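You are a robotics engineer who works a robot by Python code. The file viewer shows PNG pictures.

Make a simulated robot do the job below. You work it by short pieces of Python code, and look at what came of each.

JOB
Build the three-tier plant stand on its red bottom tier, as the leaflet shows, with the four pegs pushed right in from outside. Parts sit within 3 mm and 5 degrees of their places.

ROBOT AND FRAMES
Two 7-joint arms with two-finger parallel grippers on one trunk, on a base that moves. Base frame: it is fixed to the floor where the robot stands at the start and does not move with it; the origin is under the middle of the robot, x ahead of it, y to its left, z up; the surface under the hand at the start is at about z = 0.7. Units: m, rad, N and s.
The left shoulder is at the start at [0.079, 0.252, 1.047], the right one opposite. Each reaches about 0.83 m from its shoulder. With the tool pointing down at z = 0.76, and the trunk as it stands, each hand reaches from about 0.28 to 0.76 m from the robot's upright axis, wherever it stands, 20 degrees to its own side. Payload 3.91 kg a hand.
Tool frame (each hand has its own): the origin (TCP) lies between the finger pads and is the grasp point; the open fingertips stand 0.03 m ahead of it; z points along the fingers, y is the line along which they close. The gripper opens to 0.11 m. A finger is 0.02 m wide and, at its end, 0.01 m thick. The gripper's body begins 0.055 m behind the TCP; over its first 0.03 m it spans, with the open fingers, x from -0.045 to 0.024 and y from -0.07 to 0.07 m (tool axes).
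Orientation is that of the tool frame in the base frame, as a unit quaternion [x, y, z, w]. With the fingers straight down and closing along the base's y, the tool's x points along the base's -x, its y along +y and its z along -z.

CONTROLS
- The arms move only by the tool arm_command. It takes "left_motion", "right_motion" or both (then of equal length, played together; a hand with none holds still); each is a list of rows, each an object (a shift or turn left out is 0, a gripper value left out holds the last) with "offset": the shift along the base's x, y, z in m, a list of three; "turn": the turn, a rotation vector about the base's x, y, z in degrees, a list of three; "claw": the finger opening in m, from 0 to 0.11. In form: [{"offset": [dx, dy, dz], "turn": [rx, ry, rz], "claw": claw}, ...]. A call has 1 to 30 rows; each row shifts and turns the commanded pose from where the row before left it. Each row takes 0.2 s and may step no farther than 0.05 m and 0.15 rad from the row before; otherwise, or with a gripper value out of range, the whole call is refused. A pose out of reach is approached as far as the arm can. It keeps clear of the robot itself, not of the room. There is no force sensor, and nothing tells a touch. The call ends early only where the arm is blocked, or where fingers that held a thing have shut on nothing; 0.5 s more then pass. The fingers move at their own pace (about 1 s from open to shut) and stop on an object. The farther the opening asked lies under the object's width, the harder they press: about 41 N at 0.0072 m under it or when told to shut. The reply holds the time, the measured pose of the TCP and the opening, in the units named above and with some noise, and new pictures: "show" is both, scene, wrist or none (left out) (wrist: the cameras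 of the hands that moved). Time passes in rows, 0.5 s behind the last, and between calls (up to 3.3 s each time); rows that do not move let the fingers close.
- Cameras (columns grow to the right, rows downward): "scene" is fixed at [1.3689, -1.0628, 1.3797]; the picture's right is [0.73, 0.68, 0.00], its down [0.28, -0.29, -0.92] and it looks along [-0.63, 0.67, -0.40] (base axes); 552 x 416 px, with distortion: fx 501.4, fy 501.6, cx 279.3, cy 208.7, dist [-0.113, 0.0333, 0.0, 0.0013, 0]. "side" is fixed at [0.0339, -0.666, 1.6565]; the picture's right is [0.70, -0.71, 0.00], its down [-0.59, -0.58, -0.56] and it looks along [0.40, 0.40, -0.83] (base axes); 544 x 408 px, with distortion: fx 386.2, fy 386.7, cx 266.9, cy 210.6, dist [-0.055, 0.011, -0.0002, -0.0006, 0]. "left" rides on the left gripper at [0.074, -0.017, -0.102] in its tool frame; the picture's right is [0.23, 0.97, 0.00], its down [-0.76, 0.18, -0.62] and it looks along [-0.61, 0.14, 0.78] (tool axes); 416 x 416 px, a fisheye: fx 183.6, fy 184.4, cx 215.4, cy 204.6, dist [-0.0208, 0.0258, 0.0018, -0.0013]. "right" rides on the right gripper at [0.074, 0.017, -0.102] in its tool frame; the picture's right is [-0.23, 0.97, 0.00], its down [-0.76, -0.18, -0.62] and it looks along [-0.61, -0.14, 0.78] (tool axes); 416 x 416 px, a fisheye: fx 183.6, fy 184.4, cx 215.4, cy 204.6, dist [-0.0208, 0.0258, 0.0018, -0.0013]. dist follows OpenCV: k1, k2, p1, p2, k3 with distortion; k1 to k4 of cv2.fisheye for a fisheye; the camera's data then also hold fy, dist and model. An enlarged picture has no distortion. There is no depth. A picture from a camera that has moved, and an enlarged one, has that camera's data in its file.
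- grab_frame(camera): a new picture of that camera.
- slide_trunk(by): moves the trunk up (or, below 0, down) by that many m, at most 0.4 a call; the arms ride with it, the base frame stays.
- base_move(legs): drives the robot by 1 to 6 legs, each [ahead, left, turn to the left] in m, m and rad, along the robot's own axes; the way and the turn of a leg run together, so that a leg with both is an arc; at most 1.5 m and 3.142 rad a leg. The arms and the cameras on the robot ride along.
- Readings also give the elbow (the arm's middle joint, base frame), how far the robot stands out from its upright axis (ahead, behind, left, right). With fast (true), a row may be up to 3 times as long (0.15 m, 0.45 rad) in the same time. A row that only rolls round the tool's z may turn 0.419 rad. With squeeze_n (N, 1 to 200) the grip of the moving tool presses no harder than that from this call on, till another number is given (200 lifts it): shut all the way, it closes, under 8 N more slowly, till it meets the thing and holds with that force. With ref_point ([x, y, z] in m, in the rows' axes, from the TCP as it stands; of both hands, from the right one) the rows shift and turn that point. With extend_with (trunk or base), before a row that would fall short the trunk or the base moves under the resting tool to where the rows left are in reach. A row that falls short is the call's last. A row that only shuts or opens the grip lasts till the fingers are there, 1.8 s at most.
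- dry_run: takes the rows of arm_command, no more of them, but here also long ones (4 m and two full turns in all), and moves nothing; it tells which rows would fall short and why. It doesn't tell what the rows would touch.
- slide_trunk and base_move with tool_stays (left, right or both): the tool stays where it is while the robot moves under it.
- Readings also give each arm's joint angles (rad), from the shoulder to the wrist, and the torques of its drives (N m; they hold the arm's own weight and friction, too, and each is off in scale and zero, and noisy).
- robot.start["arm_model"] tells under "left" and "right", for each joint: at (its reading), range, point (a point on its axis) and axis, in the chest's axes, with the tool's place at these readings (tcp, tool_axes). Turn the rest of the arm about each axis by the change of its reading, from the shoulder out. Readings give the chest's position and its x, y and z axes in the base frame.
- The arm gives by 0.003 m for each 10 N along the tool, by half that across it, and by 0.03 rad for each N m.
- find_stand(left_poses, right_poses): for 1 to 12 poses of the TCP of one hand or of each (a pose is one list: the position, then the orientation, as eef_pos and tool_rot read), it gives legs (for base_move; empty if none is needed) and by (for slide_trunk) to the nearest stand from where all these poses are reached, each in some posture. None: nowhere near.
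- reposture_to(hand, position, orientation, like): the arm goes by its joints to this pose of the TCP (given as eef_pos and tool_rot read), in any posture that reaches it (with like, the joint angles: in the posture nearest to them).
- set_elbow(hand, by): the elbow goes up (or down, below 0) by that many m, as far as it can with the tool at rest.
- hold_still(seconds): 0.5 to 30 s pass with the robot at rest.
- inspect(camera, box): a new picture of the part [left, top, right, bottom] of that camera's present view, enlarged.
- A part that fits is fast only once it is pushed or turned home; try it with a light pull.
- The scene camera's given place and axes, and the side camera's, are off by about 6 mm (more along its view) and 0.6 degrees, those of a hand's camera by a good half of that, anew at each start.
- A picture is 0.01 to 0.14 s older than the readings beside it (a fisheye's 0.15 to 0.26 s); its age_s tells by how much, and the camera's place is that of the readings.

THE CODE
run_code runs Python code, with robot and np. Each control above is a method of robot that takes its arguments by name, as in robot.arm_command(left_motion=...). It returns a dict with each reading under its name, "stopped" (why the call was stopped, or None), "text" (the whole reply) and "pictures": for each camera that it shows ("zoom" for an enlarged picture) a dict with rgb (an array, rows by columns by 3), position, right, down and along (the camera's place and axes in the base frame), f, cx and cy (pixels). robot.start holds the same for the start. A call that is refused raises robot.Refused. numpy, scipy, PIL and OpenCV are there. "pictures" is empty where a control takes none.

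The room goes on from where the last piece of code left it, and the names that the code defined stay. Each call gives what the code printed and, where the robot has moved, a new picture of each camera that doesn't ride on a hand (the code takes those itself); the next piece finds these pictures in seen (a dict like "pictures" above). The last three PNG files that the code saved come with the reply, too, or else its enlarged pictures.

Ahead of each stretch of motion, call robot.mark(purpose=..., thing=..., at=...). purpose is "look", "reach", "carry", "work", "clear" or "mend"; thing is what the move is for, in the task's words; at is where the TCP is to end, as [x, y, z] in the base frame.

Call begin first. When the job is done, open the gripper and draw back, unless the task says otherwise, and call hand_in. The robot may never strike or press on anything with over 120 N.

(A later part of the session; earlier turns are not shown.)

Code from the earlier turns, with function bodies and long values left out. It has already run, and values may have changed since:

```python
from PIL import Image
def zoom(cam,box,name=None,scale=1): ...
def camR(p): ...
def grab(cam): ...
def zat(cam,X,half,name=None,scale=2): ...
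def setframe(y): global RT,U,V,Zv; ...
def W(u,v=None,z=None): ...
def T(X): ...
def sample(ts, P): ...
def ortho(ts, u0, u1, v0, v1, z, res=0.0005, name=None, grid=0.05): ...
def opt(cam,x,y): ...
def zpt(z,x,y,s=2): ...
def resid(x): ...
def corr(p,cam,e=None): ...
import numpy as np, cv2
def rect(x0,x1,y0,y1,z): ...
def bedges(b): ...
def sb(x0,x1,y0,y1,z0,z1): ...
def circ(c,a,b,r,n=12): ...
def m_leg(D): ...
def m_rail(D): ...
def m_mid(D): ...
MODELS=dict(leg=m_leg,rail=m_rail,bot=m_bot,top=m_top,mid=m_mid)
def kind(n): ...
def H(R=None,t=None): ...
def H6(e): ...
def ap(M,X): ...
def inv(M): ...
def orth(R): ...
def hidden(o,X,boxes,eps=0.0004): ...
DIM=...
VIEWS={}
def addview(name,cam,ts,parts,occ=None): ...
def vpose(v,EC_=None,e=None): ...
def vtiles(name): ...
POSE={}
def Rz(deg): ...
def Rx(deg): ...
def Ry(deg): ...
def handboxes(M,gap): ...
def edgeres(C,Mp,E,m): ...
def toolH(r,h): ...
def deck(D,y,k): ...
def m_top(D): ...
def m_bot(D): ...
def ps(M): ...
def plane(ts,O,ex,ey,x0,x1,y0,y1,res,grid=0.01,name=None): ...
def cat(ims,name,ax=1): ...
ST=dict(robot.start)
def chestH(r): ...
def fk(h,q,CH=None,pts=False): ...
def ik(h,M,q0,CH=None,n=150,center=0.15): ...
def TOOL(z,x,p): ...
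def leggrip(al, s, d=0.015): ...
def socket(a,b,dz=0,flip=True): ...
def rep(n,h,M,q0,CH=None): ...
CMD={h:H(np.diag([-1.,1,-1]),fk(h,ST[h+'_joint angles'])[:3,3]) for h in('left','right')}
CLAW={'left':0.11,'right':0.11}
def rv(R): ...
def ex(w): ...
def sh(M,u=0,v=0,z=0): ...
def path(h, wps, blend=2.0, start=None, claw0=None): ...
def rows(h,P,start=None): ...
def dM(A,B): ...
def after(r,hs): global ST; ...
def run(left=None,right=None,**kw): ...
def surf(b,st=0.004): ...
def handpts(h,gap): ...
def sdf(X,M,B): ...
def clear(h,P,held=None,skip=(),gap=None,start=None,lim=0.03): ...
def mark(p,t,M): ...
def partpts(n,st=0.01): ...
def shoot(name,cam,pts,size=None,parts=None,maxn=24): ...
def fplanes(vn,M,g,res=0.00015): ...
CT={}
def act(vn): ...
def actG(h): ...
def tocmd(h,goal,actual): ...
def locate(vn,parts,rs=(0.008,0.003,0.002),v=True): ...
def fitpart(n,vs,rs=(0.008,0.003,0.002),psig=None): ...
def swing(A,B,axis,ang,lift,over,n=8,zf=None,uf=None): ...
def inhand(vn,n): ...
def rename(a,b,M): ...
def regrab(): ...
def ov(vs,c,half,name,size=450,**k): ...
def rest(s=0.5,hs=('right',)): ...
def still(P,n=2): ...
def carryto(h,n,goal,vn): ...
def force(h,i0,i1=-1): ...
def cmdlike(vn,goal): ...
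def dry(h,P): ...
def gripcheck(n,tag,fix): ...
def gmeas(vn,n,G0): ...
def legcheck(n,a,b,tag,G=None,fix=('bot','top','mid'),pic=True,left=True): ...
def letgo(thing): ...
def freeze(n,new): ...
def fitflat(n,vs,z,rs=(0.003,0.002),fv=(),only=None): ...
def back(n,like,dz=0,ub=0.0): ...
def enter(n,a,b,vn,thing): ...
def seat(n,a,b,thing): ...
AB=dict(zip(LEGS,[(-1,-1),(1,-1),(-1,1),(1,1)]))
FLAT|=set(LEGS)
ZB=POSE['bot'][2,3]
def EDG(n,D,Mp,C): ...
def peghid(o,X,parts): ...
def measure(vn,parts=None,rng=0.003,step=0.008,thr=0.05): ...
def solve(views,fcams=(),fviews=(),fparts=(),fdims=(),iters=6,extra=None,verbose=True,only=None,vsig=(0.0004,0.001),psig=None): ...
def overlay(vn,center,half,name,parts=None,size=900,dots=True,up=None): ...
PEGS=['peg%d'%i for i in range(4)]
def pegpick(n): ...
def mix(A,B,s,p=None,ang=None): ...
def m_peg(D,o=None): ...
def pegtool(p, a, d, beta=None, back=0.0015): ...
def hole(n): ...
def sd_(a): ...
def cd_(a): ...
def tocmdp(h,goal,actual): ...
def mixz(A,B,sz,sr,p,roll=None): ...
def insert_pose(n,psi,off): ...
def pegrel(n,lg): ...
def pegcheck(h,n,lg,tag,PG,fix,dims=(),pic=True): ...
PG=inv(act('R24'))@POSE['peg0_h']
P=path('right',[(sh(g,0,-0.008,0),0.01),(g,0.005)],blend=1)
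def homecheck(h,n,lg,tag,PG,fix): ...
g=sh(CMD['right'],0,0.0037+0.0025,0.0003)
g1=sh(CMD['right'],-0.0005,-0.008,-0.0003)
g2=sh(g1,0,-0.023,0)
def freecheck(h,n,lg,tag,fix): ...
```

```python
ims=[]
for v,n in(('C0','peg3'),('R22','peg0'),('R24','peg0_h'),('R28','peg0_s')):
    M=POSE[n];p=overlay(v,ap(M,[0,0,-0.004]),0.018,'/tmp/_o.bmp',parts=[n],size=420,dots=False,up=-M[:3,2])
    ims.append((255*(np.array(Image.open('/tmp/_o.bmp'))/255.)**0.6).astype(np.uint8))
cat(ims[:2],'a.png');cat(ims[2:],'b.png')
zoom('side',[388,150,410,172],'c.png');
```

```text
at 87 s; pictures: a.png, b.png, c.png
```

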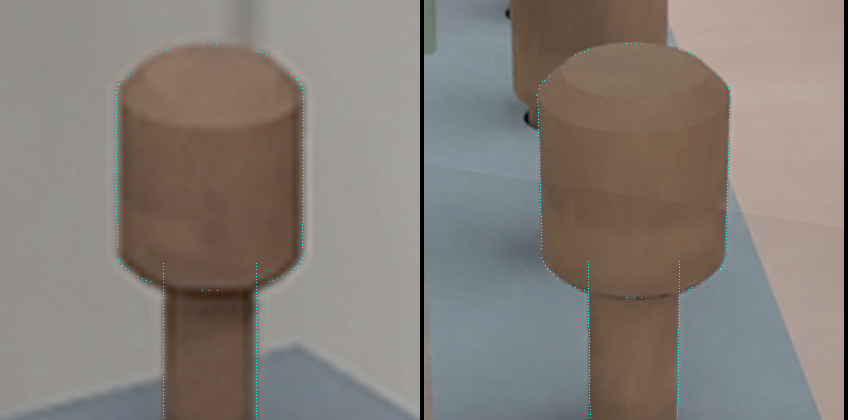

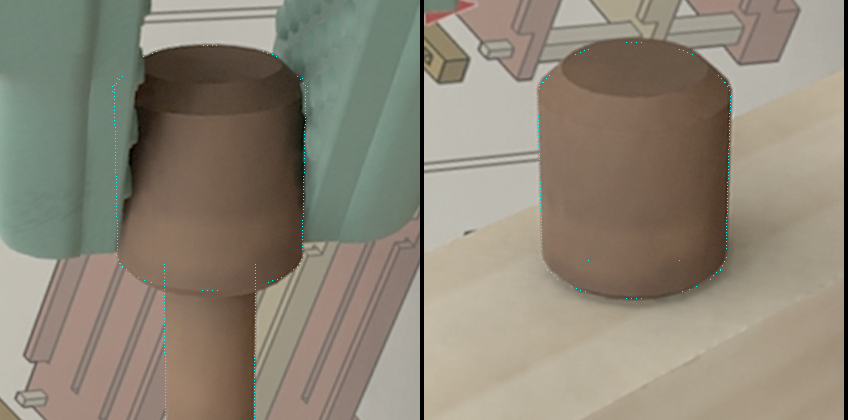

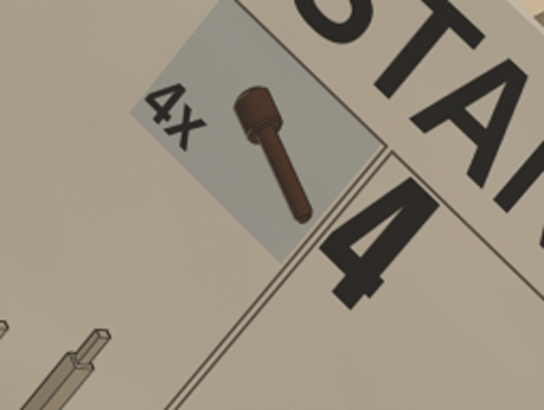

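```python
def m_peg(D,o=None):
    R,Hh,c,r,L,t=[D['p_'+k] for k in'RHcrLt'];c2=D['p_c2']
    B=[sb(-R*.8,R*.8,-R*.8,R*.8,-Hh,0),sb(-r*.8,r*.8,-r*.8,r*.8,0,L)]
    if o is None: return B,[((0,0,-Hh),(0,0,L))]+bedges(B[0])
    E=[];o=np.array(o);rho=np.hypot(o[0],o[1]);a0=np.arctan2(o[1],o[0])
    for rr,z0,z1 in((R,-Hh+c,-c2),(r,0.001,L-t)):
        for s in(-1,1):
            a=a0+s*np.arccos(min(1,rr/max(rho,1e-6)));E.append(((rr*np.cos(a),rr*np.sin(a),z0),(rr*np.cos(a),rr*np.sin(a),z1)))
    for cs,sg in(([(R,-Hh+c),(R-c,-Hh)],-1),([(R,-c2),(R-c2,0)],1),([(r,L-t),(r-D['p_t2'],L)],1)):
        for th in np.radians([-65,-45,-22,0,22,45,65]):
            best=None
            for rr,z in cs:
                X=np.array([0,0,z])
                for it in range(2):
                    w=X-o;w/=np.linalg.norm(w);e1=np.array([0,0,sg])-w*w[2]*sg;e1/=np.linalg.norm(e1);n=e1*np.cos(th)+np.cross(w,e1)*np.sin(th)
                    m=np.array([n[0],n[1],0]);X=np.array([0,0,z])+rr*m/np.linalg.norm(m)
                if best is None or (X-best[0])@n>0:best=(X,np.cross(n,w))
            E.append((tuple(best[0]-best[1]*0.0006),tuple(best[0]+best[1]*0.0006)))
    return B,E
MODELS['peg']=m_peg;DIM.update(p_H=.018,p_c2=0.0015,p_L=0.044)
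for n in POSE:
    if kind(n)=='peg':POSE[n]=POSE[n]@H(None,[0,0,0.0012])
vs=['C0','S0','R22','R24','S24','R28','S28'];pn=PEGS+['peg0_h','peg0_s']
def inhole(n,lg): return lambda ec,ve,po,di:list((ap(inv(po[lg]),ap(po[n],[0,0,0.01]))-[0,0,di['l_h']-0.0005])[[0,2]]/0.00015)
for k in range(2):
    for v in vs:measure(v,pn if v!='R22' else ['peg0'],rng=0.002 if v[0]=='R' else 0.0005)
    solve(vs,fparts=pn,only=pn,fdims=['p_H','p_c','p_c2','p_L'],iters=3,verbose=k==1,extra=inhole('peg0_s','leg2_s'))
print('peg in leg',ap(inv(POSE['leg2_s']),POSE['peg0_s'][:3,3])*1000)
fitflat('bot',['S28'],ZB);BK=0.003
pkg=pegtool(T(POSE['peg1'][:3,3]),[0,0,-1],[0,-1,0],back=BK);pk=cmdlike('R23',pkg);c=CMD['right']
P=path('right',[(sh(c,-0.005,-0.025,0),0.03),(mixz(c,pk,0.6,0.55,[0.45,-0.17,0.83]),0.045,0.032),(mixz(c,pk,0.85,0.9,[0.372,-0.10,0.81]),0.045),(sh(pk,0,-0.03,0.012),0.04),(pk,0.012)])
dry('right',P);clear('right',P,lim=0.04)
```

```text
peg0 T[0.3628 0.0262 0.7492] axis[-0.0009  0.0002 -1.    ] +- [0.  0.1 0.3 6.4 3.9 0.1]
peg1 T[0.3627 0.0622 0.749 ] axis[-0.0028  0.0015 -1.    ] +- [0.1 0.1 0.3 7.8 6.  0.1]
peg2 T[0.3629 0.0982 0.7491] axis[-0.0019 -0.0016 -1.    ] +- [0.1 0.1 0.3 7.6 5.7 0.1]
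peg3 T[0.3629 0.1342 0.7491] axis[-0.0039  0.0019 -1.    ] +- [0.1 0.1 0.3 7.7 5.7 0.1]
peg0_h T[ 0.6385 -0.1526  0.843 ] axis[-0.0075  1.     -0.0047] +- [0.2 0.3 0.2 6.9 1.8 6.1]
peg0_s T[ 0.6385 -0.0957  0.8415] axis[-0.0088  1.     -0.0019] +- [0.1 0.3 0.1 5.5 1.4 5.2]
{'p_H': 18.19, 'p_c': 2.34, 'p_c2': 1.05, 'p_L': 44.13}
{'C0': (132, 136, 0.21), 'S0': (95, 107, 0.25), 'R22': (29, 32, 0.09), 'R24': (42, 43, 0.13), 'S24': (42, 43, 0.12), 'R28': (31, 31, 0.46), 'S28': (30, 31, 1.49)}
peg in leg [ -0.0743  10.5046 128.8178]
bot T[0.5579 0.0794 0.7455] rot[0.   0.   0.13] +- [0.1 0.2 0.  1.2]
{'S28': (54, 55, 0.2)}
25 rows: every row is in reach
clear: {'fing-peg1': (9, 24), 'fing-peg0_s': (10, 0), 'fing-peg2': (16, 24), 'fing-holder': (20, 24), 'body-leg1_s': (26, 18), 'fing-leg2_s': (28, 0), 'fing-leg1_s': (32, 11), 'fore-leg1_s': (39, 24)} ik 0.06 0.0
at 87 s; pictures: scene, side
```

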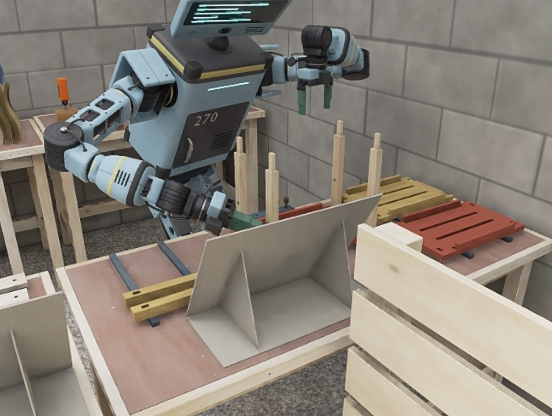

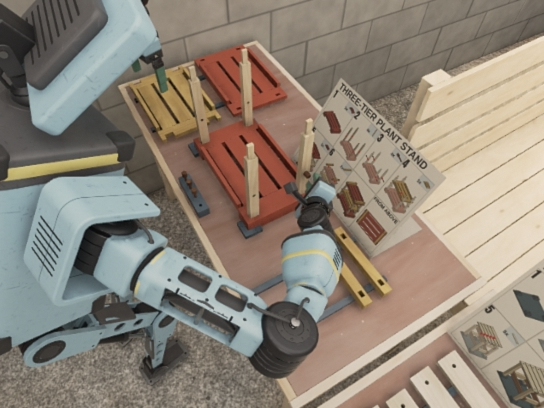

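```python
mark('reach','second peg',pk);r=run(right=still(P))
def prepick(h,n,tag,fix,pkg):
    R=h[0].upper()+tag
    shoot(R,h,[n]+fix,size=80,maxn=16);VIEWS[R]['tiles'].insert(0,zat(h,POSE[n][:3,3],36))
    locate(R,fix,rs=(0.012,0.006,0.003),v=False);locate(R,fix+[n],rs=(0.004,0.002))
    print('act-goal',dM(act(R),pkg),'act-cmd',dM(act(R),CMD[h]));return R
R=prepick('right','peg1','29',['bot','leg3_s','leg4_s','mid'],pkg)
ov(['R29'],POSE['peg1'][:3,3]+[0,0,0.01],0.05,'a.png')
```

```text
t 92.8 stopped None chest [0.0526, -0.0, 1.1148]
right at [0.3619 0.0531 0.7827] read-cmd dp[-0.1  1.   2.7] mm dr[ 0.07  0.11 -0.11] deg gap 0.0305 
  q [1.206, 0.747, -1.258, 2.257, 0.841, -1.004, 0.07] tq [15.04, 3.98, 8.14, 4.01, 0.05, 0.58, 0.08]
R29 [ 0.7 -1.6 -0.5  1.3  1.  -0.3] +- [0.1 0.1 0.3 0.2 0.5 0.5]
{'R29': (182, 189, 0.45)}
act-goal dp[-0.3  0.7  1.1] mm dr[-0.09  0.02 -0.26] deg act-cmd dp[0.5 0.5 0.9] mm dr[ 0.18  0.17 -0.07] deg
at 93 s; pictures: scene, side, a.png
```

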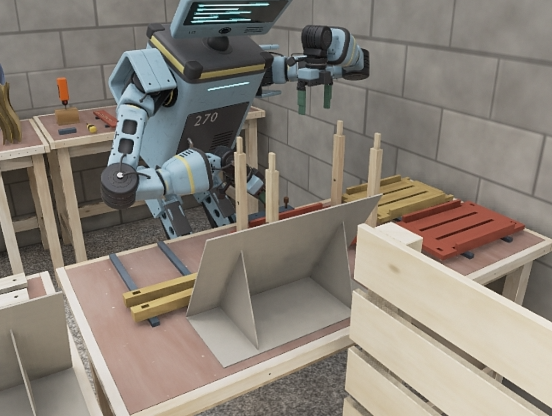

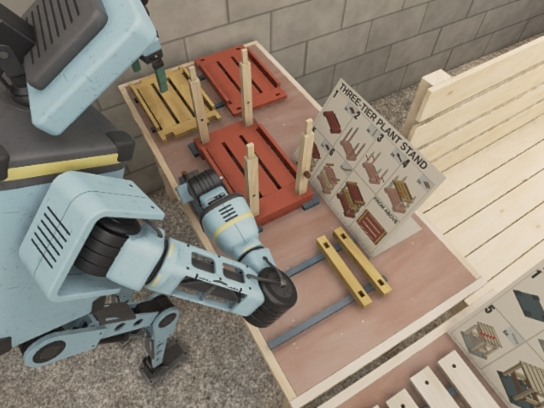

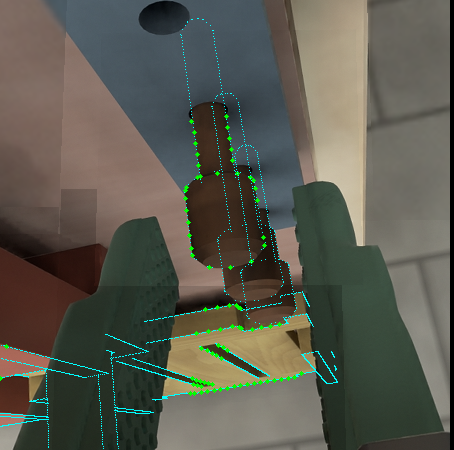

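```python
g=tocmdp('right',pkg,act('R29'))
mark('reach','second peg',g);r=run(right=[(g,CLAW['right']),(g,0.0)])
rename('peg1','peg1_g',POSE['peg1']);PG=inv(pkg)@POSE['peg1']
goal=cmdlike('R24',insert_pose('leg1_s',55,0.054));c=CMD['right'];print(T(goal[:3,3]))
up=[(sh(c,0,0,z),0.0) for z in(0.008,0.024,0.036)]
P=up+path('right',[(mixz(c,goal,0.2,0.12,[0.372,-0.10,0.815]),0.04),(mixz(c,goal,0.6,0.5,[0.42,-0.18,0.83]),0.045),(sh(goal,0,-0.01,0),0.03),(goal,0.01)],blend=2,start=up[-1][0])
dry('right',P);clear('right',P,held=('peg',PG),skip=['peg1_g'],gap=0.015,lim=0.04)
```

```text
t 93.5 stopped None chest [0.0526, -0.0, 1.1148]
right at [0.3642 0.052  0.7812] read-cmd dp[2.  0.6 2.3] mm dr[ 0.07  0.11 -0.11] deg gap 0.0146 
  q [1.204, 0.749, -1.258, 2.251, 0.841, -0.997, 0.065] tq [14.84, 3.95, 8.05, 3.66, 0.07, 0.46, 0.11]
[ 0.4696 -0.18    0.847 ]
26 rows: every row is in reach
clear: {'held-holder': (-13, 0), 'held-table': (8, 0), 'held-leg1_s': (9, 25), 'fing-peg2': (14, 0), 'fing-holder': (23, 0), 'held-peg2': (24, 0), 'body-leg1_s': (27, 6), 'fore-leg1_s': (35, 2)} ik 0.04 0.0
at 94 s; pictures: scene, side
```

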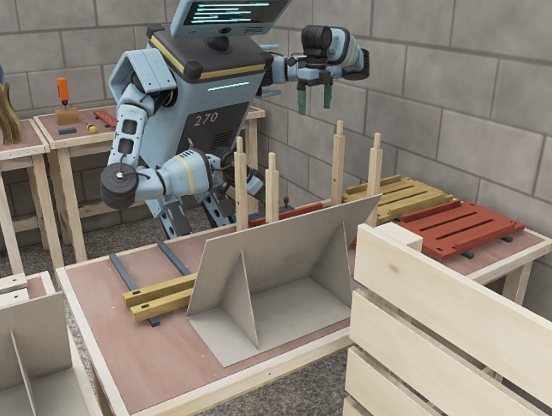

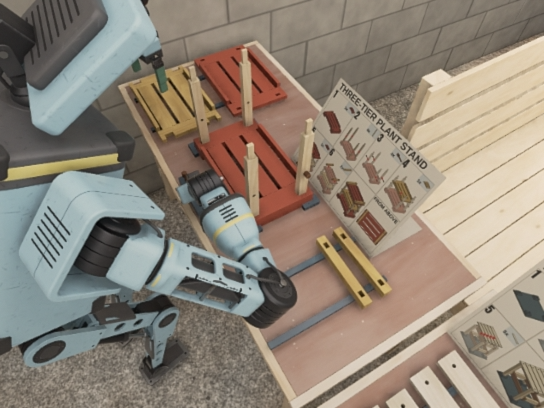

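```python
mark('carry','second peg',goal);r=run(right=still(P))
FX=['bot','leg4_s','leg2_s']
rename('peg1_g','peg1_h',POSE['peg1_g']);pegcheck('right','peg1_h','leg1_s','30',PG,FX)
```

```text
t 99.6 stopped None chest [0.0525, -0.0, 1.1151]
right at [ 0.4707 -0.179   0.8485] read-cmd dp[1.1 1.1 1.5] mm dr[ 0.15 -0.1   0.3 ] deg gap 0.0146 
  q [0.312, 1.613, -0.562, 2.29, 1.679, 0.246, 1.504] tq [8.09, 16.93, 7.77, 2.52, -0.06, 0.72, 0.16]
R30 [ 0.5  0.5  1.2 -1.8  0.7 -0.1] +- [0.2 0.1 0.2 0.4 0.5 0.3]
{'R30': (328, 334, 0.43)}
peg1_h T[ 0.4791 -0.1482  0.8424] axis[0.0015 0.9999 0.0124] +- [0.1 0.1 0.1 2.7 0.7 2.7]
{'R30': (43, 45, 0.45), 'S30': (39, 41, 0.88), 'C30': (38, 39, 0.51)}
peg in tool [0.6423 0.01   0.7664 0.0115 0.     0.0295] act-cmd dp[1.4 1.7 1.1] mm dr[ 0.09 -0.09  0.16] deg
tip-hole mm [ 0.81 -8.21  0.78] head-hole mm [  0.75 -52.33   0.23] axis [0.0015 0.9999 0.0124]
at 100 s; pictures: scene, side, a.png
```

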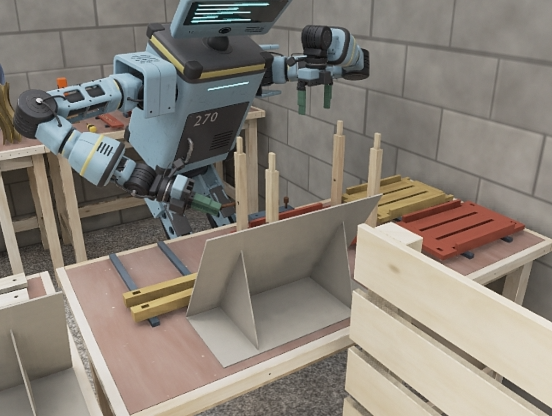

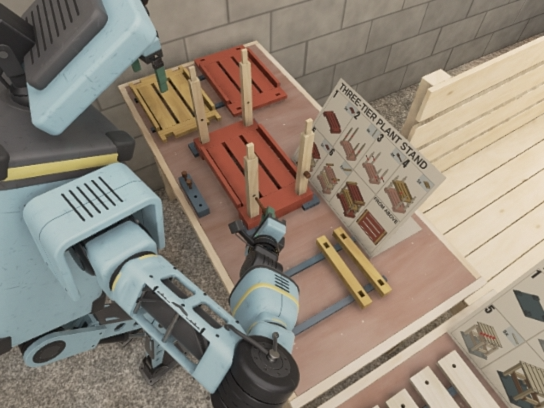

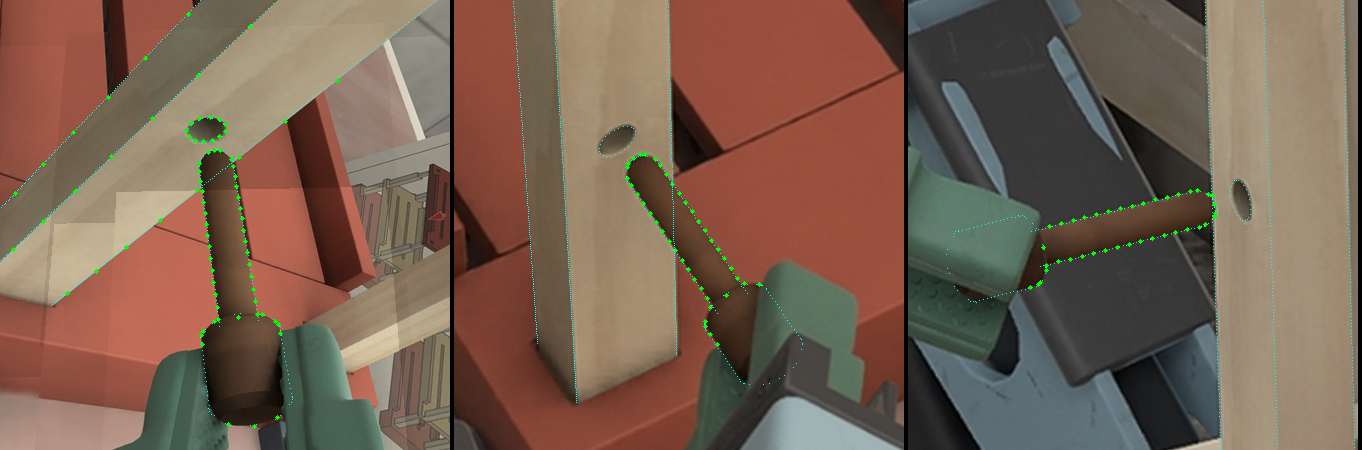

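```python
def pegin(h,n,lg,tag,fix,thing,vn):
    s=-AB[lg][1];PG=inv(act(vn))@POSE[n+'_h']
    d=pegrel(n+'_h',lg);g0=sh(CMD[h],-d[0],-d[1]-s*0.002,-d[2]);g=sh(g0,0,s*0.007,0)
    mark('work',thing,g);r=run(**{h:still(path(h,[(g0,0.007),(g,0.005)],blend=1))})
    rename(n+'_h',n+'_i',POSE[n+'_h']);pegcheck(h,n+'_i',lg,tag,PG,fix)
    freeze(lg,lg+'_'+tag+'a');FLAT.discard(lg)
    vs=[c+tag for c in(h[0].upper(),'S','C')]
    for v in vs:VIEWS[v]['parts'][VIEWS[v]['parts'].index(lg+'_'+tag+'a')]=lg;VIEWS[v]['M'].pop(lg+'_'+tag+'a',None)
    fitpart(lg,vs[1:],rs=(0.012,0.005,0.002));print('leg moved',dM(POSE[lg],POSE[lg+'_'+tag+'a']))
    return PG,pegrel(n+'_i',lg)[1]*s
def peghome(h,n,lg,tag,fix,thing,PG,over=0.007):
    s=-AB[lg][1];p=T(POSE[n+'_i'][:3,3]);hc=T(socket(*AB[lg],-0.0328+DIM['l_h'])[:3,3])-[0,s*0.01,0];d=hc-p
    g=sh(CMD[h],d[0]*0.5,d[1]+s*over,d[2]*0.8)
    mark('work',thing,g);r=run(**{h:still(path(h,[(sh(g,0,-s*0.01,0),0.011),(g,0.005)],blend=1))});print('force',force(h,-2))
    rename(n+'_i',n+'_s',POSE[n+'_i']);homecheck(h,n+'_s',lg,tag,PG,fix)
PG,dep=pegin('right','peg1','leg1_s','31',FX,'second peg','R30')
if dep>0.003: peghome('right','peg1','leg1_s','32',FX,'second peg',PG)
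```

```text
tip-hole mm [ 0.81 -8.21  0.78] head-hole mm [  0.75 -52.33   0.23] axis [0.0015 0.9999 0.0124]
t 100.9 stopped None chest [0.0525, -0.0, 1.1151]
right at [ 0.4701 -0.166   0.847 ] read-cmd dp[1.3 0.8 0.7] mm dr[ 0.15 -0.1   0.3 ] deg gap 0.0146 
  q [0.328, 1.548, -0.543, 2.302, 1.925, 0.197, 1.232] tq [8.54, 16.01, 7.85, 2.53, -0.08, 0.48, 0.13]
R31 [-0.2  0.3 -0.2  1.1  0.1 -0.9] +- [0.2 0.1 0.2 0.5 0.6 0.3]
{'R31': (287, 307, 0.29)}
peg1_i T[ 0.479  -0.1355  0.8415] axis[-0.0056  0.9999  0.013 ] +- [0.1 0.1 0.1 3.5 1.  3.7]
{'R31': (37, 38, 0.31), 'S31': (28, 31, 1.13), 'C31': (30, 30, 0.3)}
peg in tool [ 0.6458  0.0076  0.7635  0.0116 -0.      0.0295] act-cmd dp[2.2 1.1 0.9] mm dr[ 0.09 -0.14  0.27] deg
tip-hole mm [ 0.36  4.49 -0.16] head-hole mm [  0.6  -39.63  -0.73] axis [-0.0056  0.9999  0.013 ]
leg1_s T[ 0.4787 -0.0858  0.7131] rot[   1.48    0.06 -179.58] +- [0.2 0.2 0.1 0.8 0.7 5.5]
{'S31': (77, 77, 0.26), 'C31': (69, 73, 0.26)}
leg moved dp[0.3 0.1 0.3] mm dr[-1.48 -0.08 -0.13] deg
tip-hole mm [ 0.2   1.05 -0.43] head-hole mm [  0.45 -43.07  -1.  ] axis [-0.0056  0.9999  0.013 ]
at 101 s; pictures: scene, side, a.png
```

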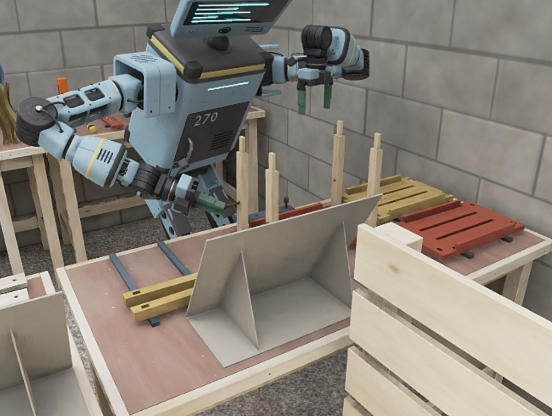

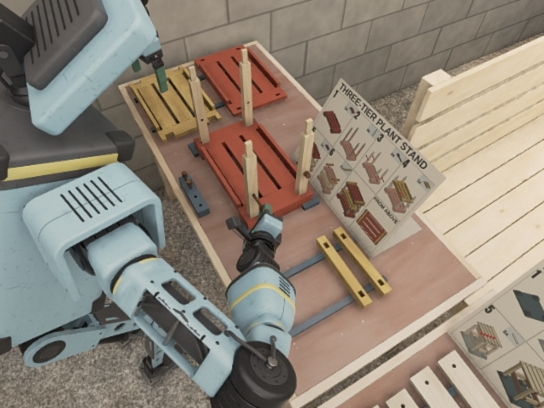

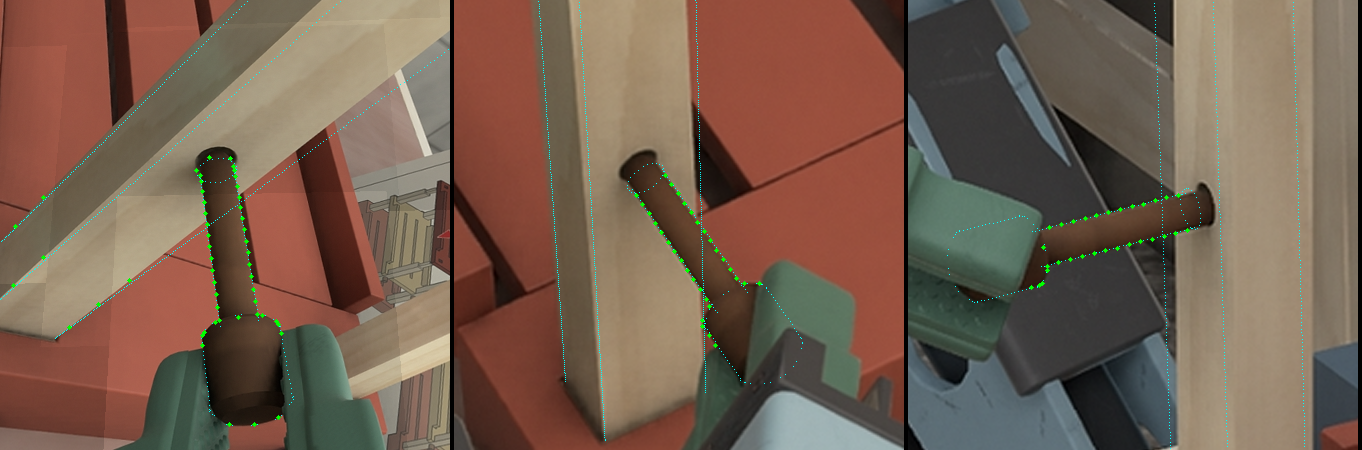

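```python
def peghome(h,n,lg,tag,fix,thing,PG,over=0.007):
    s=-AB[lg][1];p=T(POSE[n+'_i'][:3,3]);hc=T(socket(*AB[lg],-0.0328+DIM['l_h'])[:3,3])-[0,s*0.01,0];d=hole(lg)-p;d[1]=(hc-p)[1]
    g=sh(CMD[h],d[0],d[1]+s*over,d[2]);g0=sh(CMD[h],d[0]*0.8,s*0.003,d[2]*0.8)
    mark('work',thing,g);r=run(**{h:still(path(h,[(g0,0.003),(sh(g,0,-s*0.01,0),0.011),(g,0.005)],blend=1))});print('force',force(h,-2))
    rename(n+'_i',n+'_s',POSE[n+'_i']);homecheck(h,n+'_s',lg,tag,PG,fix)
peghome('right','peg1','leg1_s','32',FX,'second peg',PG)
```

```text
t 103.0 stopped None chest [0.0523, -0.0005, 1.1151]
right at [ 0.4682 -0.1217  0.8493] read-cmd dp[-0.2 -1.7  2. ] mm dr[-0.18  0.02 -0.27] deg gap 0.0146 
  q [0.754, 1.401, -0.906, 2.349, 2.805, 0.262, 0.319] tq [9.36, 12.27, 8.23, 3.96, -0.09, -0.64, 0.13]
force [ 3.5 14.1 -3.2]
R32 [ 0.1 -0.  -0.2  0.7  0.9 -0.3] +- [0.2 0.1 0.2 0.5 0.7 0.3]
{'R32': (285, 297, 0.32)}
leg1_s T[ 0.4785 -0.0864  0.7133] rot[   2.79    0.29 -179.43] +- [0.2 0.2 0.1 0.8 0.9 5.2]
{'R32': (38, 39, 0.59), 'S32': (58, 60, 0.39), 'C32': (57, 62, 0.39)}
peg1_s T[ 0.4775 -0.0905  0.8424] axis[ 0.0108  0.9999 -0.0018] +- [0.1 0.1 0.1 3.  0.8 3.3]
{'R32': (21, 22, 0.23), 'S32': (6, 6, 1.32), 'C32': (21, 21, 0.13)}
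leg moved dp[-0.2 -0.7  0.2] mm dr[-1.31 -0.23  0.15] deg
peg in leg [  0.4212  10.3103 128.8021] peg in tool [ 0.6372  0.0044  0.7707  0.0115 -0.0001  0.0297] act-cmd dp[ 0.8 -0.5  1.2] mm dr[-0.24  0.04 -0.25] deg
at 103 s; pictures: scene, side, a.png
```

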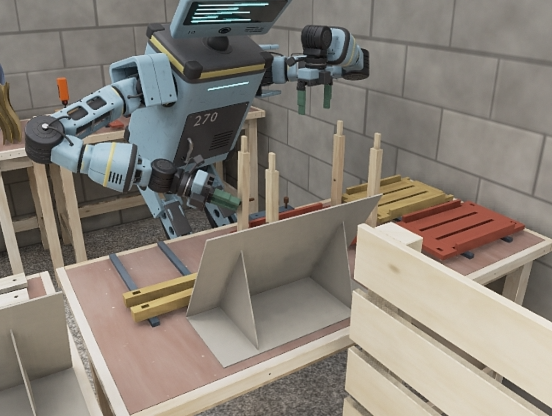

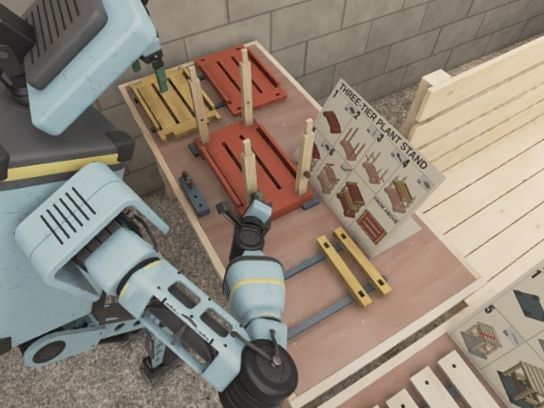

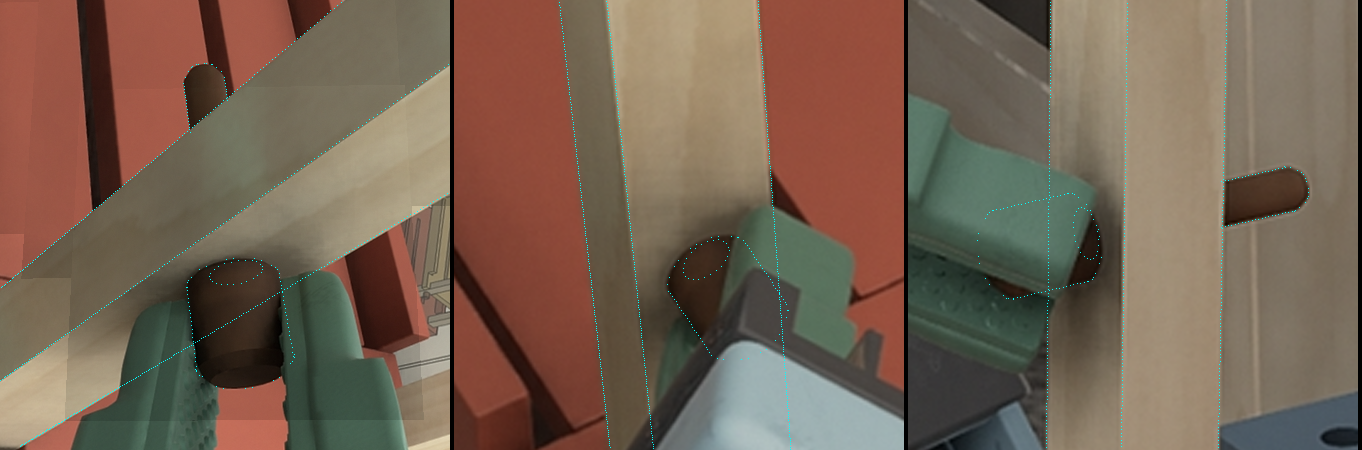

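```python
def pegoff(h,s,thing,ease,away):
    g1=sh(CMD[h],0,-s*ease,-0.0002);g2=sh(g1,0,-s*away,0)
    mark('clear',thing,g2);r=run(**{h:path(h,[(g1,0.004)],blend=0)+[(g1,0.0),(g1,0.028)]+still(path(h,[(g2,0.025)],blend=1.5,start=g1,claw0=0.028),1)})
pegoff('right',1,'second peg',0.006,0.07)
freecheck('right','peg1_s','leg1_s','33',FX)
h='left';c=CMD[h]
for az in(35,50,60):
    pkg=pegtool(T(POSE['peg3'][:3,3]),[0,0,-1],[-cd_(az),sd_(az),0],back=BK);pre=H(pkg[:3,:3],pkg[:3,3]-0.012*pkg[:3,2]+[0,0,0.014])
    P=path(h,[(mixz(c,pre,0.4,0.6,[0.35,0.18,0.88]),0.045,0.045),(sh(pre,0,0,0.012),0.035,0.028),(pre,0.012),(pkg,0.012)])
    print(az);dry(h,P);clear(h,P,lim=0.04)
```

```text
t 105.4 stopped None chest [0.0526, 0.0001, 1.1146]
right at [ 0.4692 -0.1958  0.8485] read-cmd dp[0.9 0.2 1.4] mm dr[-0.01  0.09 -0.06] deg gap 0.0285 
  q [0.531, 1.665, -0.813, 2.281, 1.51, 0.288, 1.682] tq [7.74, 16.3, 7.65, 1.98, 0.08, 0.71, 0.02]
R33 [-0.2 -1.3  0.3  2.  -1.5 -1.5] +- [0.3 0.2 0.2 0.5 0.7 0.3]
{'R33': (254, 262, 0.38)}
leg1_s T[ 0.4788 -0.0852  0.7127] rot[   0.02    0.07 -179.46] +- [0.2 0.2 0.1 0.7 0.7 5.4]
{'R33': (39, 39, 0.97), 'S33': (71, 76, 0.54), 'C33': (62, 70, 0.34)}
peg1_s T[ 0.4789 -0.0955  0.8416] axis[ 0.0015  1.     -0.0001] +- [0.1 0.1 0.1 2.2 0.6 2.7]
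{'R33': (25, 28, 0.6), 'S33': (22, 23, 1.25), 'C33': (38, 39, 0.23)}
leg to socket dp[  0.6   0.6 -32.9] mm dr[-0.02 -0.07  0.4 ] deg
peg in leg [ -0.1563  10.4064 128.9754] act-cmd dp[0.8 2.8 0.8] mm dr[-0.21  0.07  0.  ] deg
35
13 rows: every row is in reach
clear: {'fing-peg2': (0, 12), 'fing-peg3': (5, 11), 'fing-holder': (20, 12)} ik 0.11 0.0
50
15 rows: every row is in reach
clear: {'fing-peg2': (2, 14), 'fing-peg3': (5, 13), 'fing-holder': (20, 14)} ik 0.16 0.0
60
16 rows: every row is in reach
clear: {'fing-peg3': (5, 14), 'fing-peg2': (6, 15), 'fing-holder': (20, 15)} ik 0.21 0.0
at 105 s; pictures: scene, side, a.png
```

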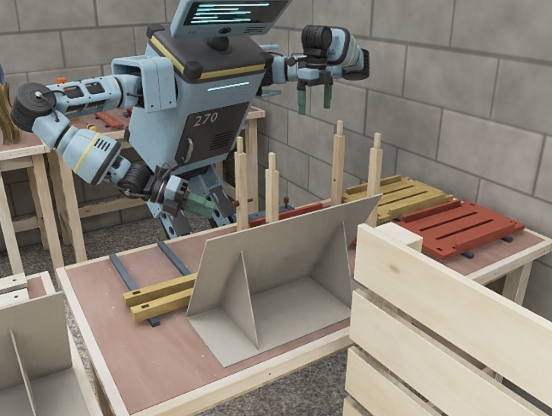

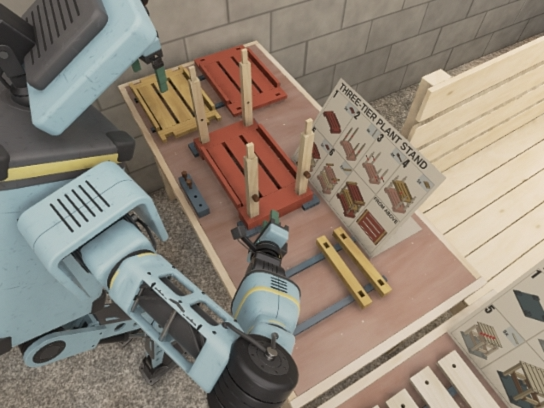

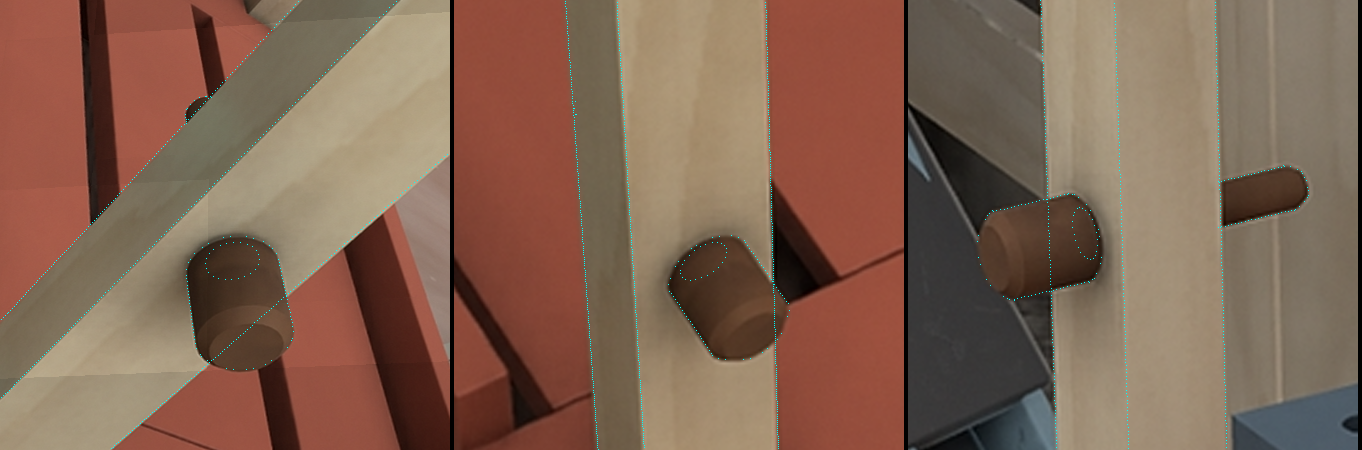

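```python
def lcarry(c,goal,far,roll=None):
    up=[(sh(c,0,0,z),0.0) for z in(0.008,0.024,0.036)]
    w=[(mixz(c,goal,0.15,0.15,[0.362,0.25,0.825],roll),0.04),(mixz(c,goal,0.5,0.5,[0.43,0.345,0.845],roll),0.045)]
    if far:w.append((mixz(c,goal,0.9,0.9,[0.59,0.36,0.85],roll),0.045))
    return up+path('left',w+[(sh(goal,0,0.01,0),0.03),(goal,0.01)],blend=2,start=up[-1][0],claw0=0)
for az,psi in((60,55),(65,55),(60,70)):
    pkg=pegtool(T(POSE['peg3'][:3,3]),[0,0,-1],[-cd_(az),sd_(az),0],back=BK);pre=H(pkg[:3,:3],pkg[:3,3]-0.012*pkg[:3,2]+[0,0,0.014])
    P=path(h,[(mixz(c,pre,0.4,0.6,[0.35,0.18,0.88]),0.045,0.045),(sh(pre,0,0,0.012),0.035,0.028),(pre,0.012),(pkg,0.012)])
    goal=insert_pose('leg4_s',psi,0.055);P2=lcarry(pkg,goal,True);print(az,psi,len(P),len(P2))
    PP=P[1::2]+P2[1::2]+[(sh(goal,0,-0.06,0),0)];dry(h,PP);clear(h,P+P2+[(sh(goal,0,-0.05,0),0)],lim=0.04,gap=0.028)
```

```text
60 55 16 22
20 rows: left hand would fall short: row 12, 13, 14 (row 12: joint 7 at its end (1 is at the shoulder); short by 0.018 m and 0.087 rad; another posture of the arm reaches the last pose; with extend_with the robot looks for a place from which the rows are in reach)
clear: {'fing-leg4_s': (5, 38), 'fing-peg3': (5, 14), 'fing-peg2': (6, 15), 'fing-holder': (20, 15)} ik 0.0 0.0406
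65 55 16 22
20 rows: left hand would fall short: row 12, 13, 14, 15, 16, 17, 18, 19, 20 (row 12: joint 3, 7 at its end (1 is at the shoulder); short by 0.039 m and 0.192 rad; another posture of the arm reaches the last pose; with extend_with the robot looks for a place from which the rows are in reach)
clear: {'fing-leg4_s': (5, 38), 'fing-peg3': (5, 15), 'fing-peg2': (8, 16), 'fing-holder': (20, 15)} ik 0.0 0.0769
60 70 16 21
19 rows: left hand would fall short: row 12, 13, 14, 15, 16, 17 (row 12: joint 3, 7 at its end (1 is at the shoulder); short by 0.019 m and 0.087 rad; another posture of the arm reaches the last pose; with extend_with the robot looks for a place from which the rows are in reach)
clear: {'fing-leg4_s': (5, 37), 'fing-peg3': (5, 14), 'fing-peg2': (6, 15), 'fing-holder': (20, 15), 'cam-leg3_s': (40, 37)} ik 0.0 0.0678
at 105 s; pictures: scene, side
```

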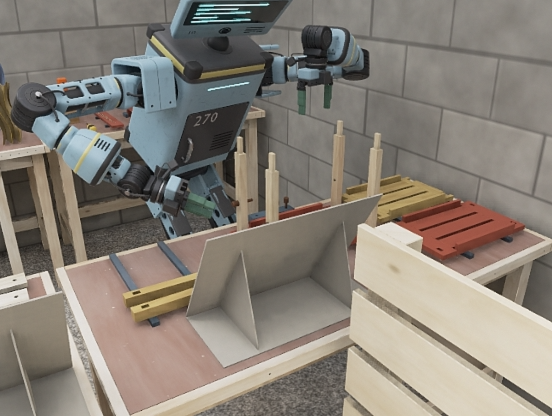

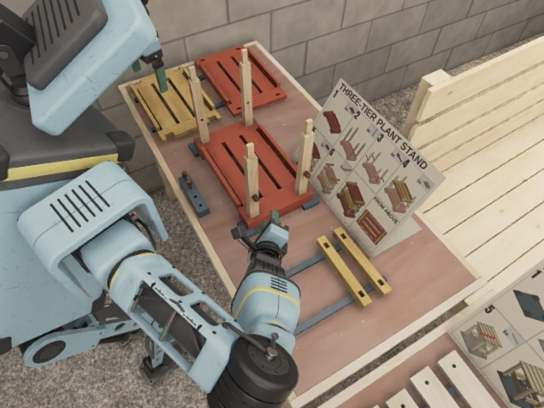

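```python
def lcarry(c,goal,far,roll=None):
    up=[(sh(c,0,0,z),0.0) for z in(0.008,0.026,0.042)]
    w=[(mixz(c,goal,0.1,0.5,[0.362,0.235,0.835],roll),0.04),(mixz(c,goal,0.45,0.85,[0.43,0.345,0.845],roll),0.045)]
    if far:w.append((mixz(c,goal,0.9,1,[0.59,0.36,0.85],roll),0.045))
    return up+path('left',w+[(sh(goal,0,0.01,0),0.03),(goal,0.01)],blend=2,start=up[-1][0],claw0=0)
az,psi=58,55
pkg=pegtool(T(POSE['peg3'][:3,3]),[0,0,-1],[-cd_(az),sd_(az),0],back=BK);pre=H(pkg[:3,:3],pkg[:3,3]-0.012*pkg[:3,2]+[0,0,0.014]);PG=inv(pkg)@POSE['peg3']
P=path(h,[(mixz(c,pre,0.4,0.6,[0.35,0.18,0.88]),0.045,0.045),(sh(pre,0,0,0.012),0.035,0.027),(pre,0.012)])
goal=insert_pose('leg4_s',psi,0.055);P2=lcarry(pkg,goal,True);print(az,psi,len(P),len(P2))
PP=P[1::2]+[(pkg,0.027)]+P2[1::2]+[(sh(goal,0,-0.06,0),0)];dry(h,PP);clear(h,P,lim=0.04);clear(h,P2,lim=0.04,gap=0.015,start=pkg,held=('peg',PG),skip=['peg3'])
```

```text
58 55 14 24
21 rows: every row is in reach
clear: {'fing-peg3': (9, 13), 'fing-peg2': (23, 13)} ik 0.2 0.0
clear: {'held-holder': (-14, 0), 'fing-peg2': (6, 0), 'held-leg4_s': (9, 23), 'held-table': (9, 0), 'held-leg3_s': (21, 17), 'held-peg2': (23, 0), 'fing-holder': (24, 0)} ik 0.23 0.0
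at 105 s; pictures: scene, side
```

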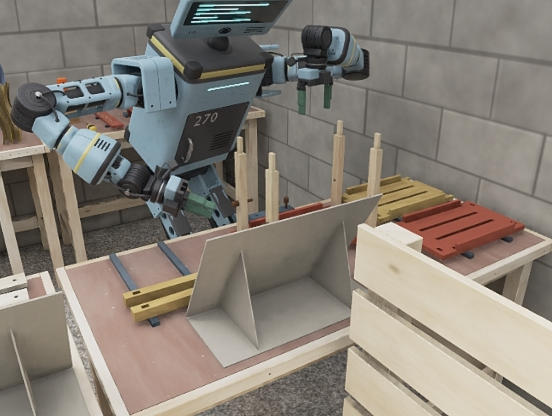

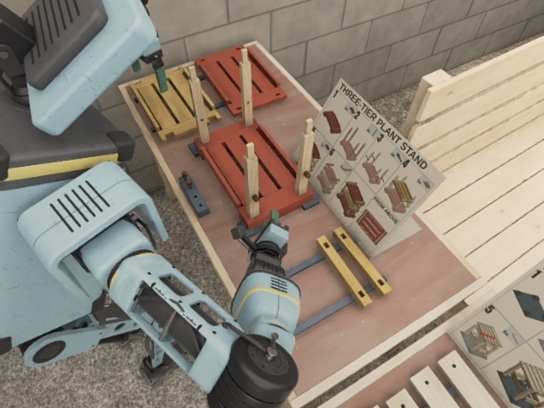

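```python
mark('reach','third peg',pkg);r=run(left=still(P))
FXL=['bot','leg1_s','leg2_s']
R=prepick('left','peg3','34',FXL,pkg)
shoot('C34','scene',['peg3',CMD['left'][:3,3]],size=60);shoot('S34','side',['peg3',CMD['left'][:3,3]],size=60)
g_=ST['left_finger_gap']/2
cat(fplanes('L34',act('L34'),g_)+fplanes('C34',act('L34'),g_)[1:]+fplanes('S34',act('L34'),g_)[1:],'a.png');cat(fplanes('L0',act('L0'),0.055),'b.png')
ov(['L34','S34','C34'],POSE['peg3'][:3,3]+[0,0,0.02],0.05,'c.png',parts=['peg3','peg2','bot'])
```

```text
t 108.7 stopped None chest [0.0524, -0.0001, 1.1139]
left at [0.3526 0.1507 0.804 ] read-cmd dp[-0.7  1.1  0.8] mm dr[-0.16 -0.03  0.32] deg gap 0.0275 
  q [1.566, 0.808, -1.567, 2.269, -2.26, 0.836, -2.866] tq [13.17, 1.16, 6.1, 3.0, -0.14, -0.58, 0.35]
L34 [ 1.  -0.2  2.8 -0.4 -2.7  0.4] +- [0.2 0.2 0.3 0.6 1.2 0.6]
{'L34': (140, 142, 0.47)}
act-goal dp[-3.5  5.9 22.1] mm dr[-0.13  0.03  0.22] deg act-cmd dp[ 0.5 -0.6 -1.1] mm dr[-0.13  0.03  0.22] deg
at 109 s; pictures: scene, side, a.png, b.png, c.png
```

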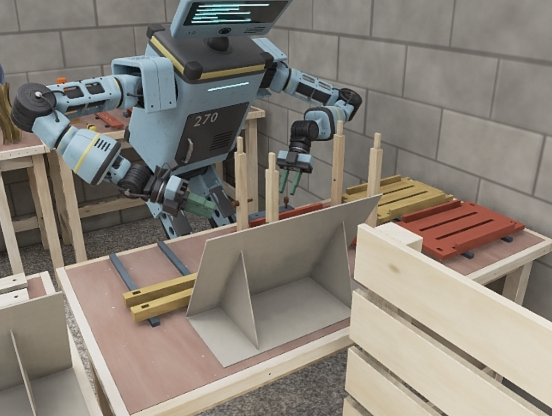

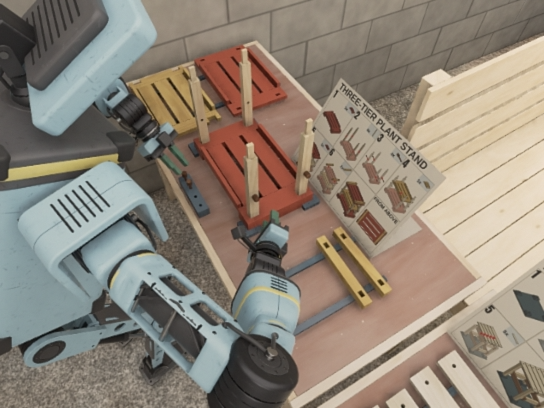

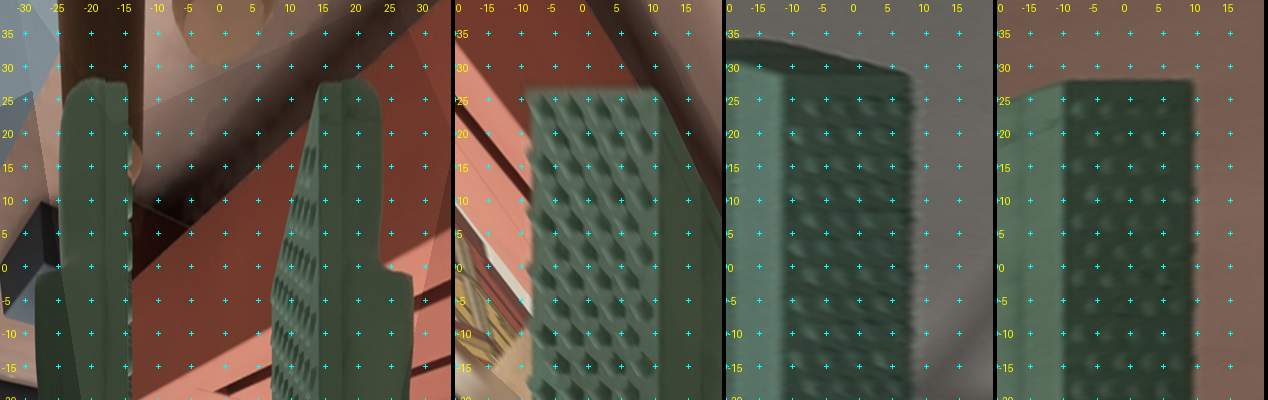

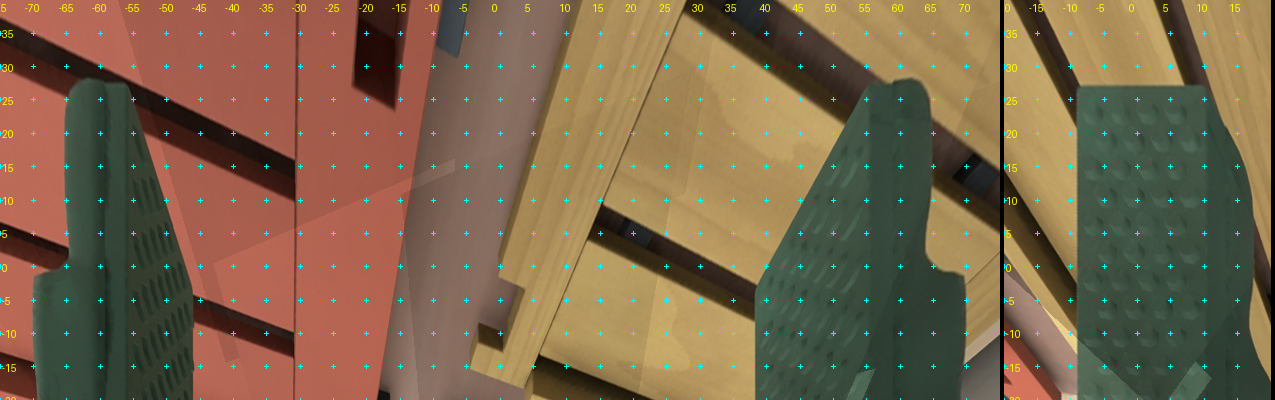

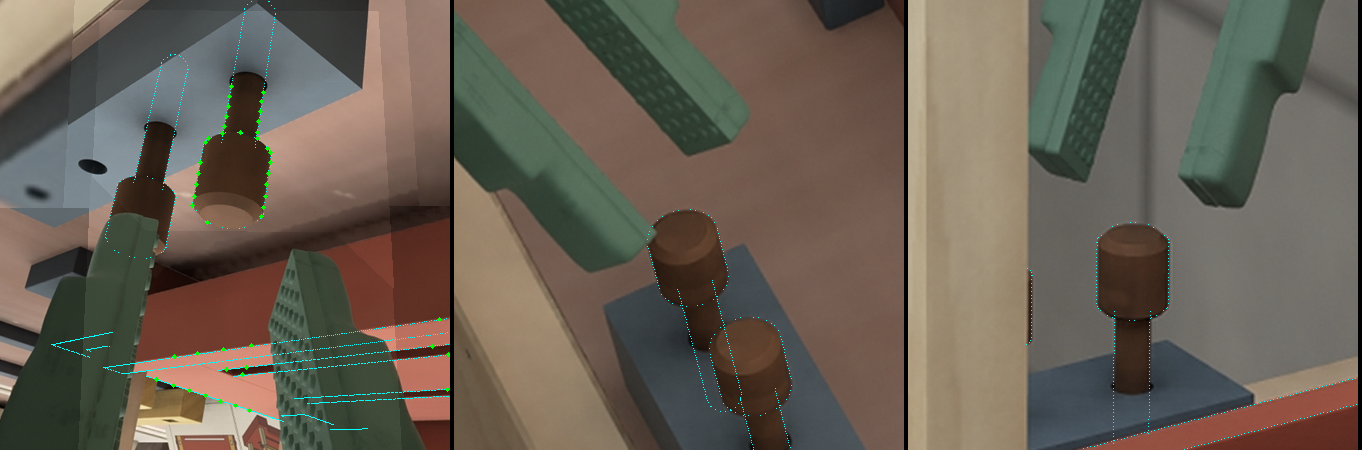

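```python
CT['left']=H(None,[0,0.0001,0])@CT['left']
g=tocmdp('left',pkg,act('L34'))
mark('reach','third peg',g);r=run(left=still(path('left',[(g,0.012)],blend=1),1)+[(g,0.0)])
rename('peg3','peg3_g',POSE['peg3'])
shoot('L35','left',['peg3_g','peg2']+FXL,size=80,maxn=16);VIEWS['L35']['tiles'].insert(0,zat('left',POSE['peg3'][:3,3],36));shoot('C35','scene',['peg3_g'],size=60);shoot('S35','side',['peg3_g'],size=60)
locate('L35',FXL+['peg2'],rs=(0.008,0.004,0.002));fitpart('peg3_g',['L35','C35','S35'],rs=(0.004,0.002))
print('act-goal',dM(act('L35'),pkg));PG=inv(act('L35'))@POSE['peg3_g'];print('peg in tool',PG[:3,2:].T)
ov(['L35','C35'],POSE['peg3'][:3,3],0.035,'a.png',size=450,parts=['peg3_g'])
goal=insert_pose('leg4_s',55,0.058);P=lcarry(CMD['left'],goal,True);dry('left',P)
```

```text
t 110.2 stopped None chest [0.0524, -0.0001, 1.1139]
left at [0.3581 0.1447 0.7801] read-cmd dp[ 1.1  1.  -0.9] mm dr[-0.14 -0.01 -0.13] deg gap 0.0143 
  q [1.531, 0.775, -1.587, 2.208, -2.29, 0.803, -2.889] tq [12.88, 1.43, 6.48, 3.12, -0.18, -0.64, 0.36]
L35 [ 1.3  1.4  3.4 -0.8 -3.2 -0.9] +- [0.5 0.2 0.4 0.8 2.4 0.9]
{'L35': (98, 108, 0.7)}
peg3_g T[0.3636 0.1349 0.7488] axis[-0.0161 -0.0082 -0.9998] +- [0.1 0.1 0.1 9.1 6.6 0.2]
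{'L35': (20, 21, 0.51), 'C35': (20, 21, 0.36), 'S35': (9, 10, 0.55)}
act-goal dp[ 1.5  0.3 -0.3] mm dr[-0.13 -0.02 -0.29] deg
peg in tool [[ 0.6455 -0.0172  0.7636]
 [ 0.0125 -0.0004  0.0298]]
24 rows: every row is in reach
at 110 s; pictures: scene, side, a.png
```

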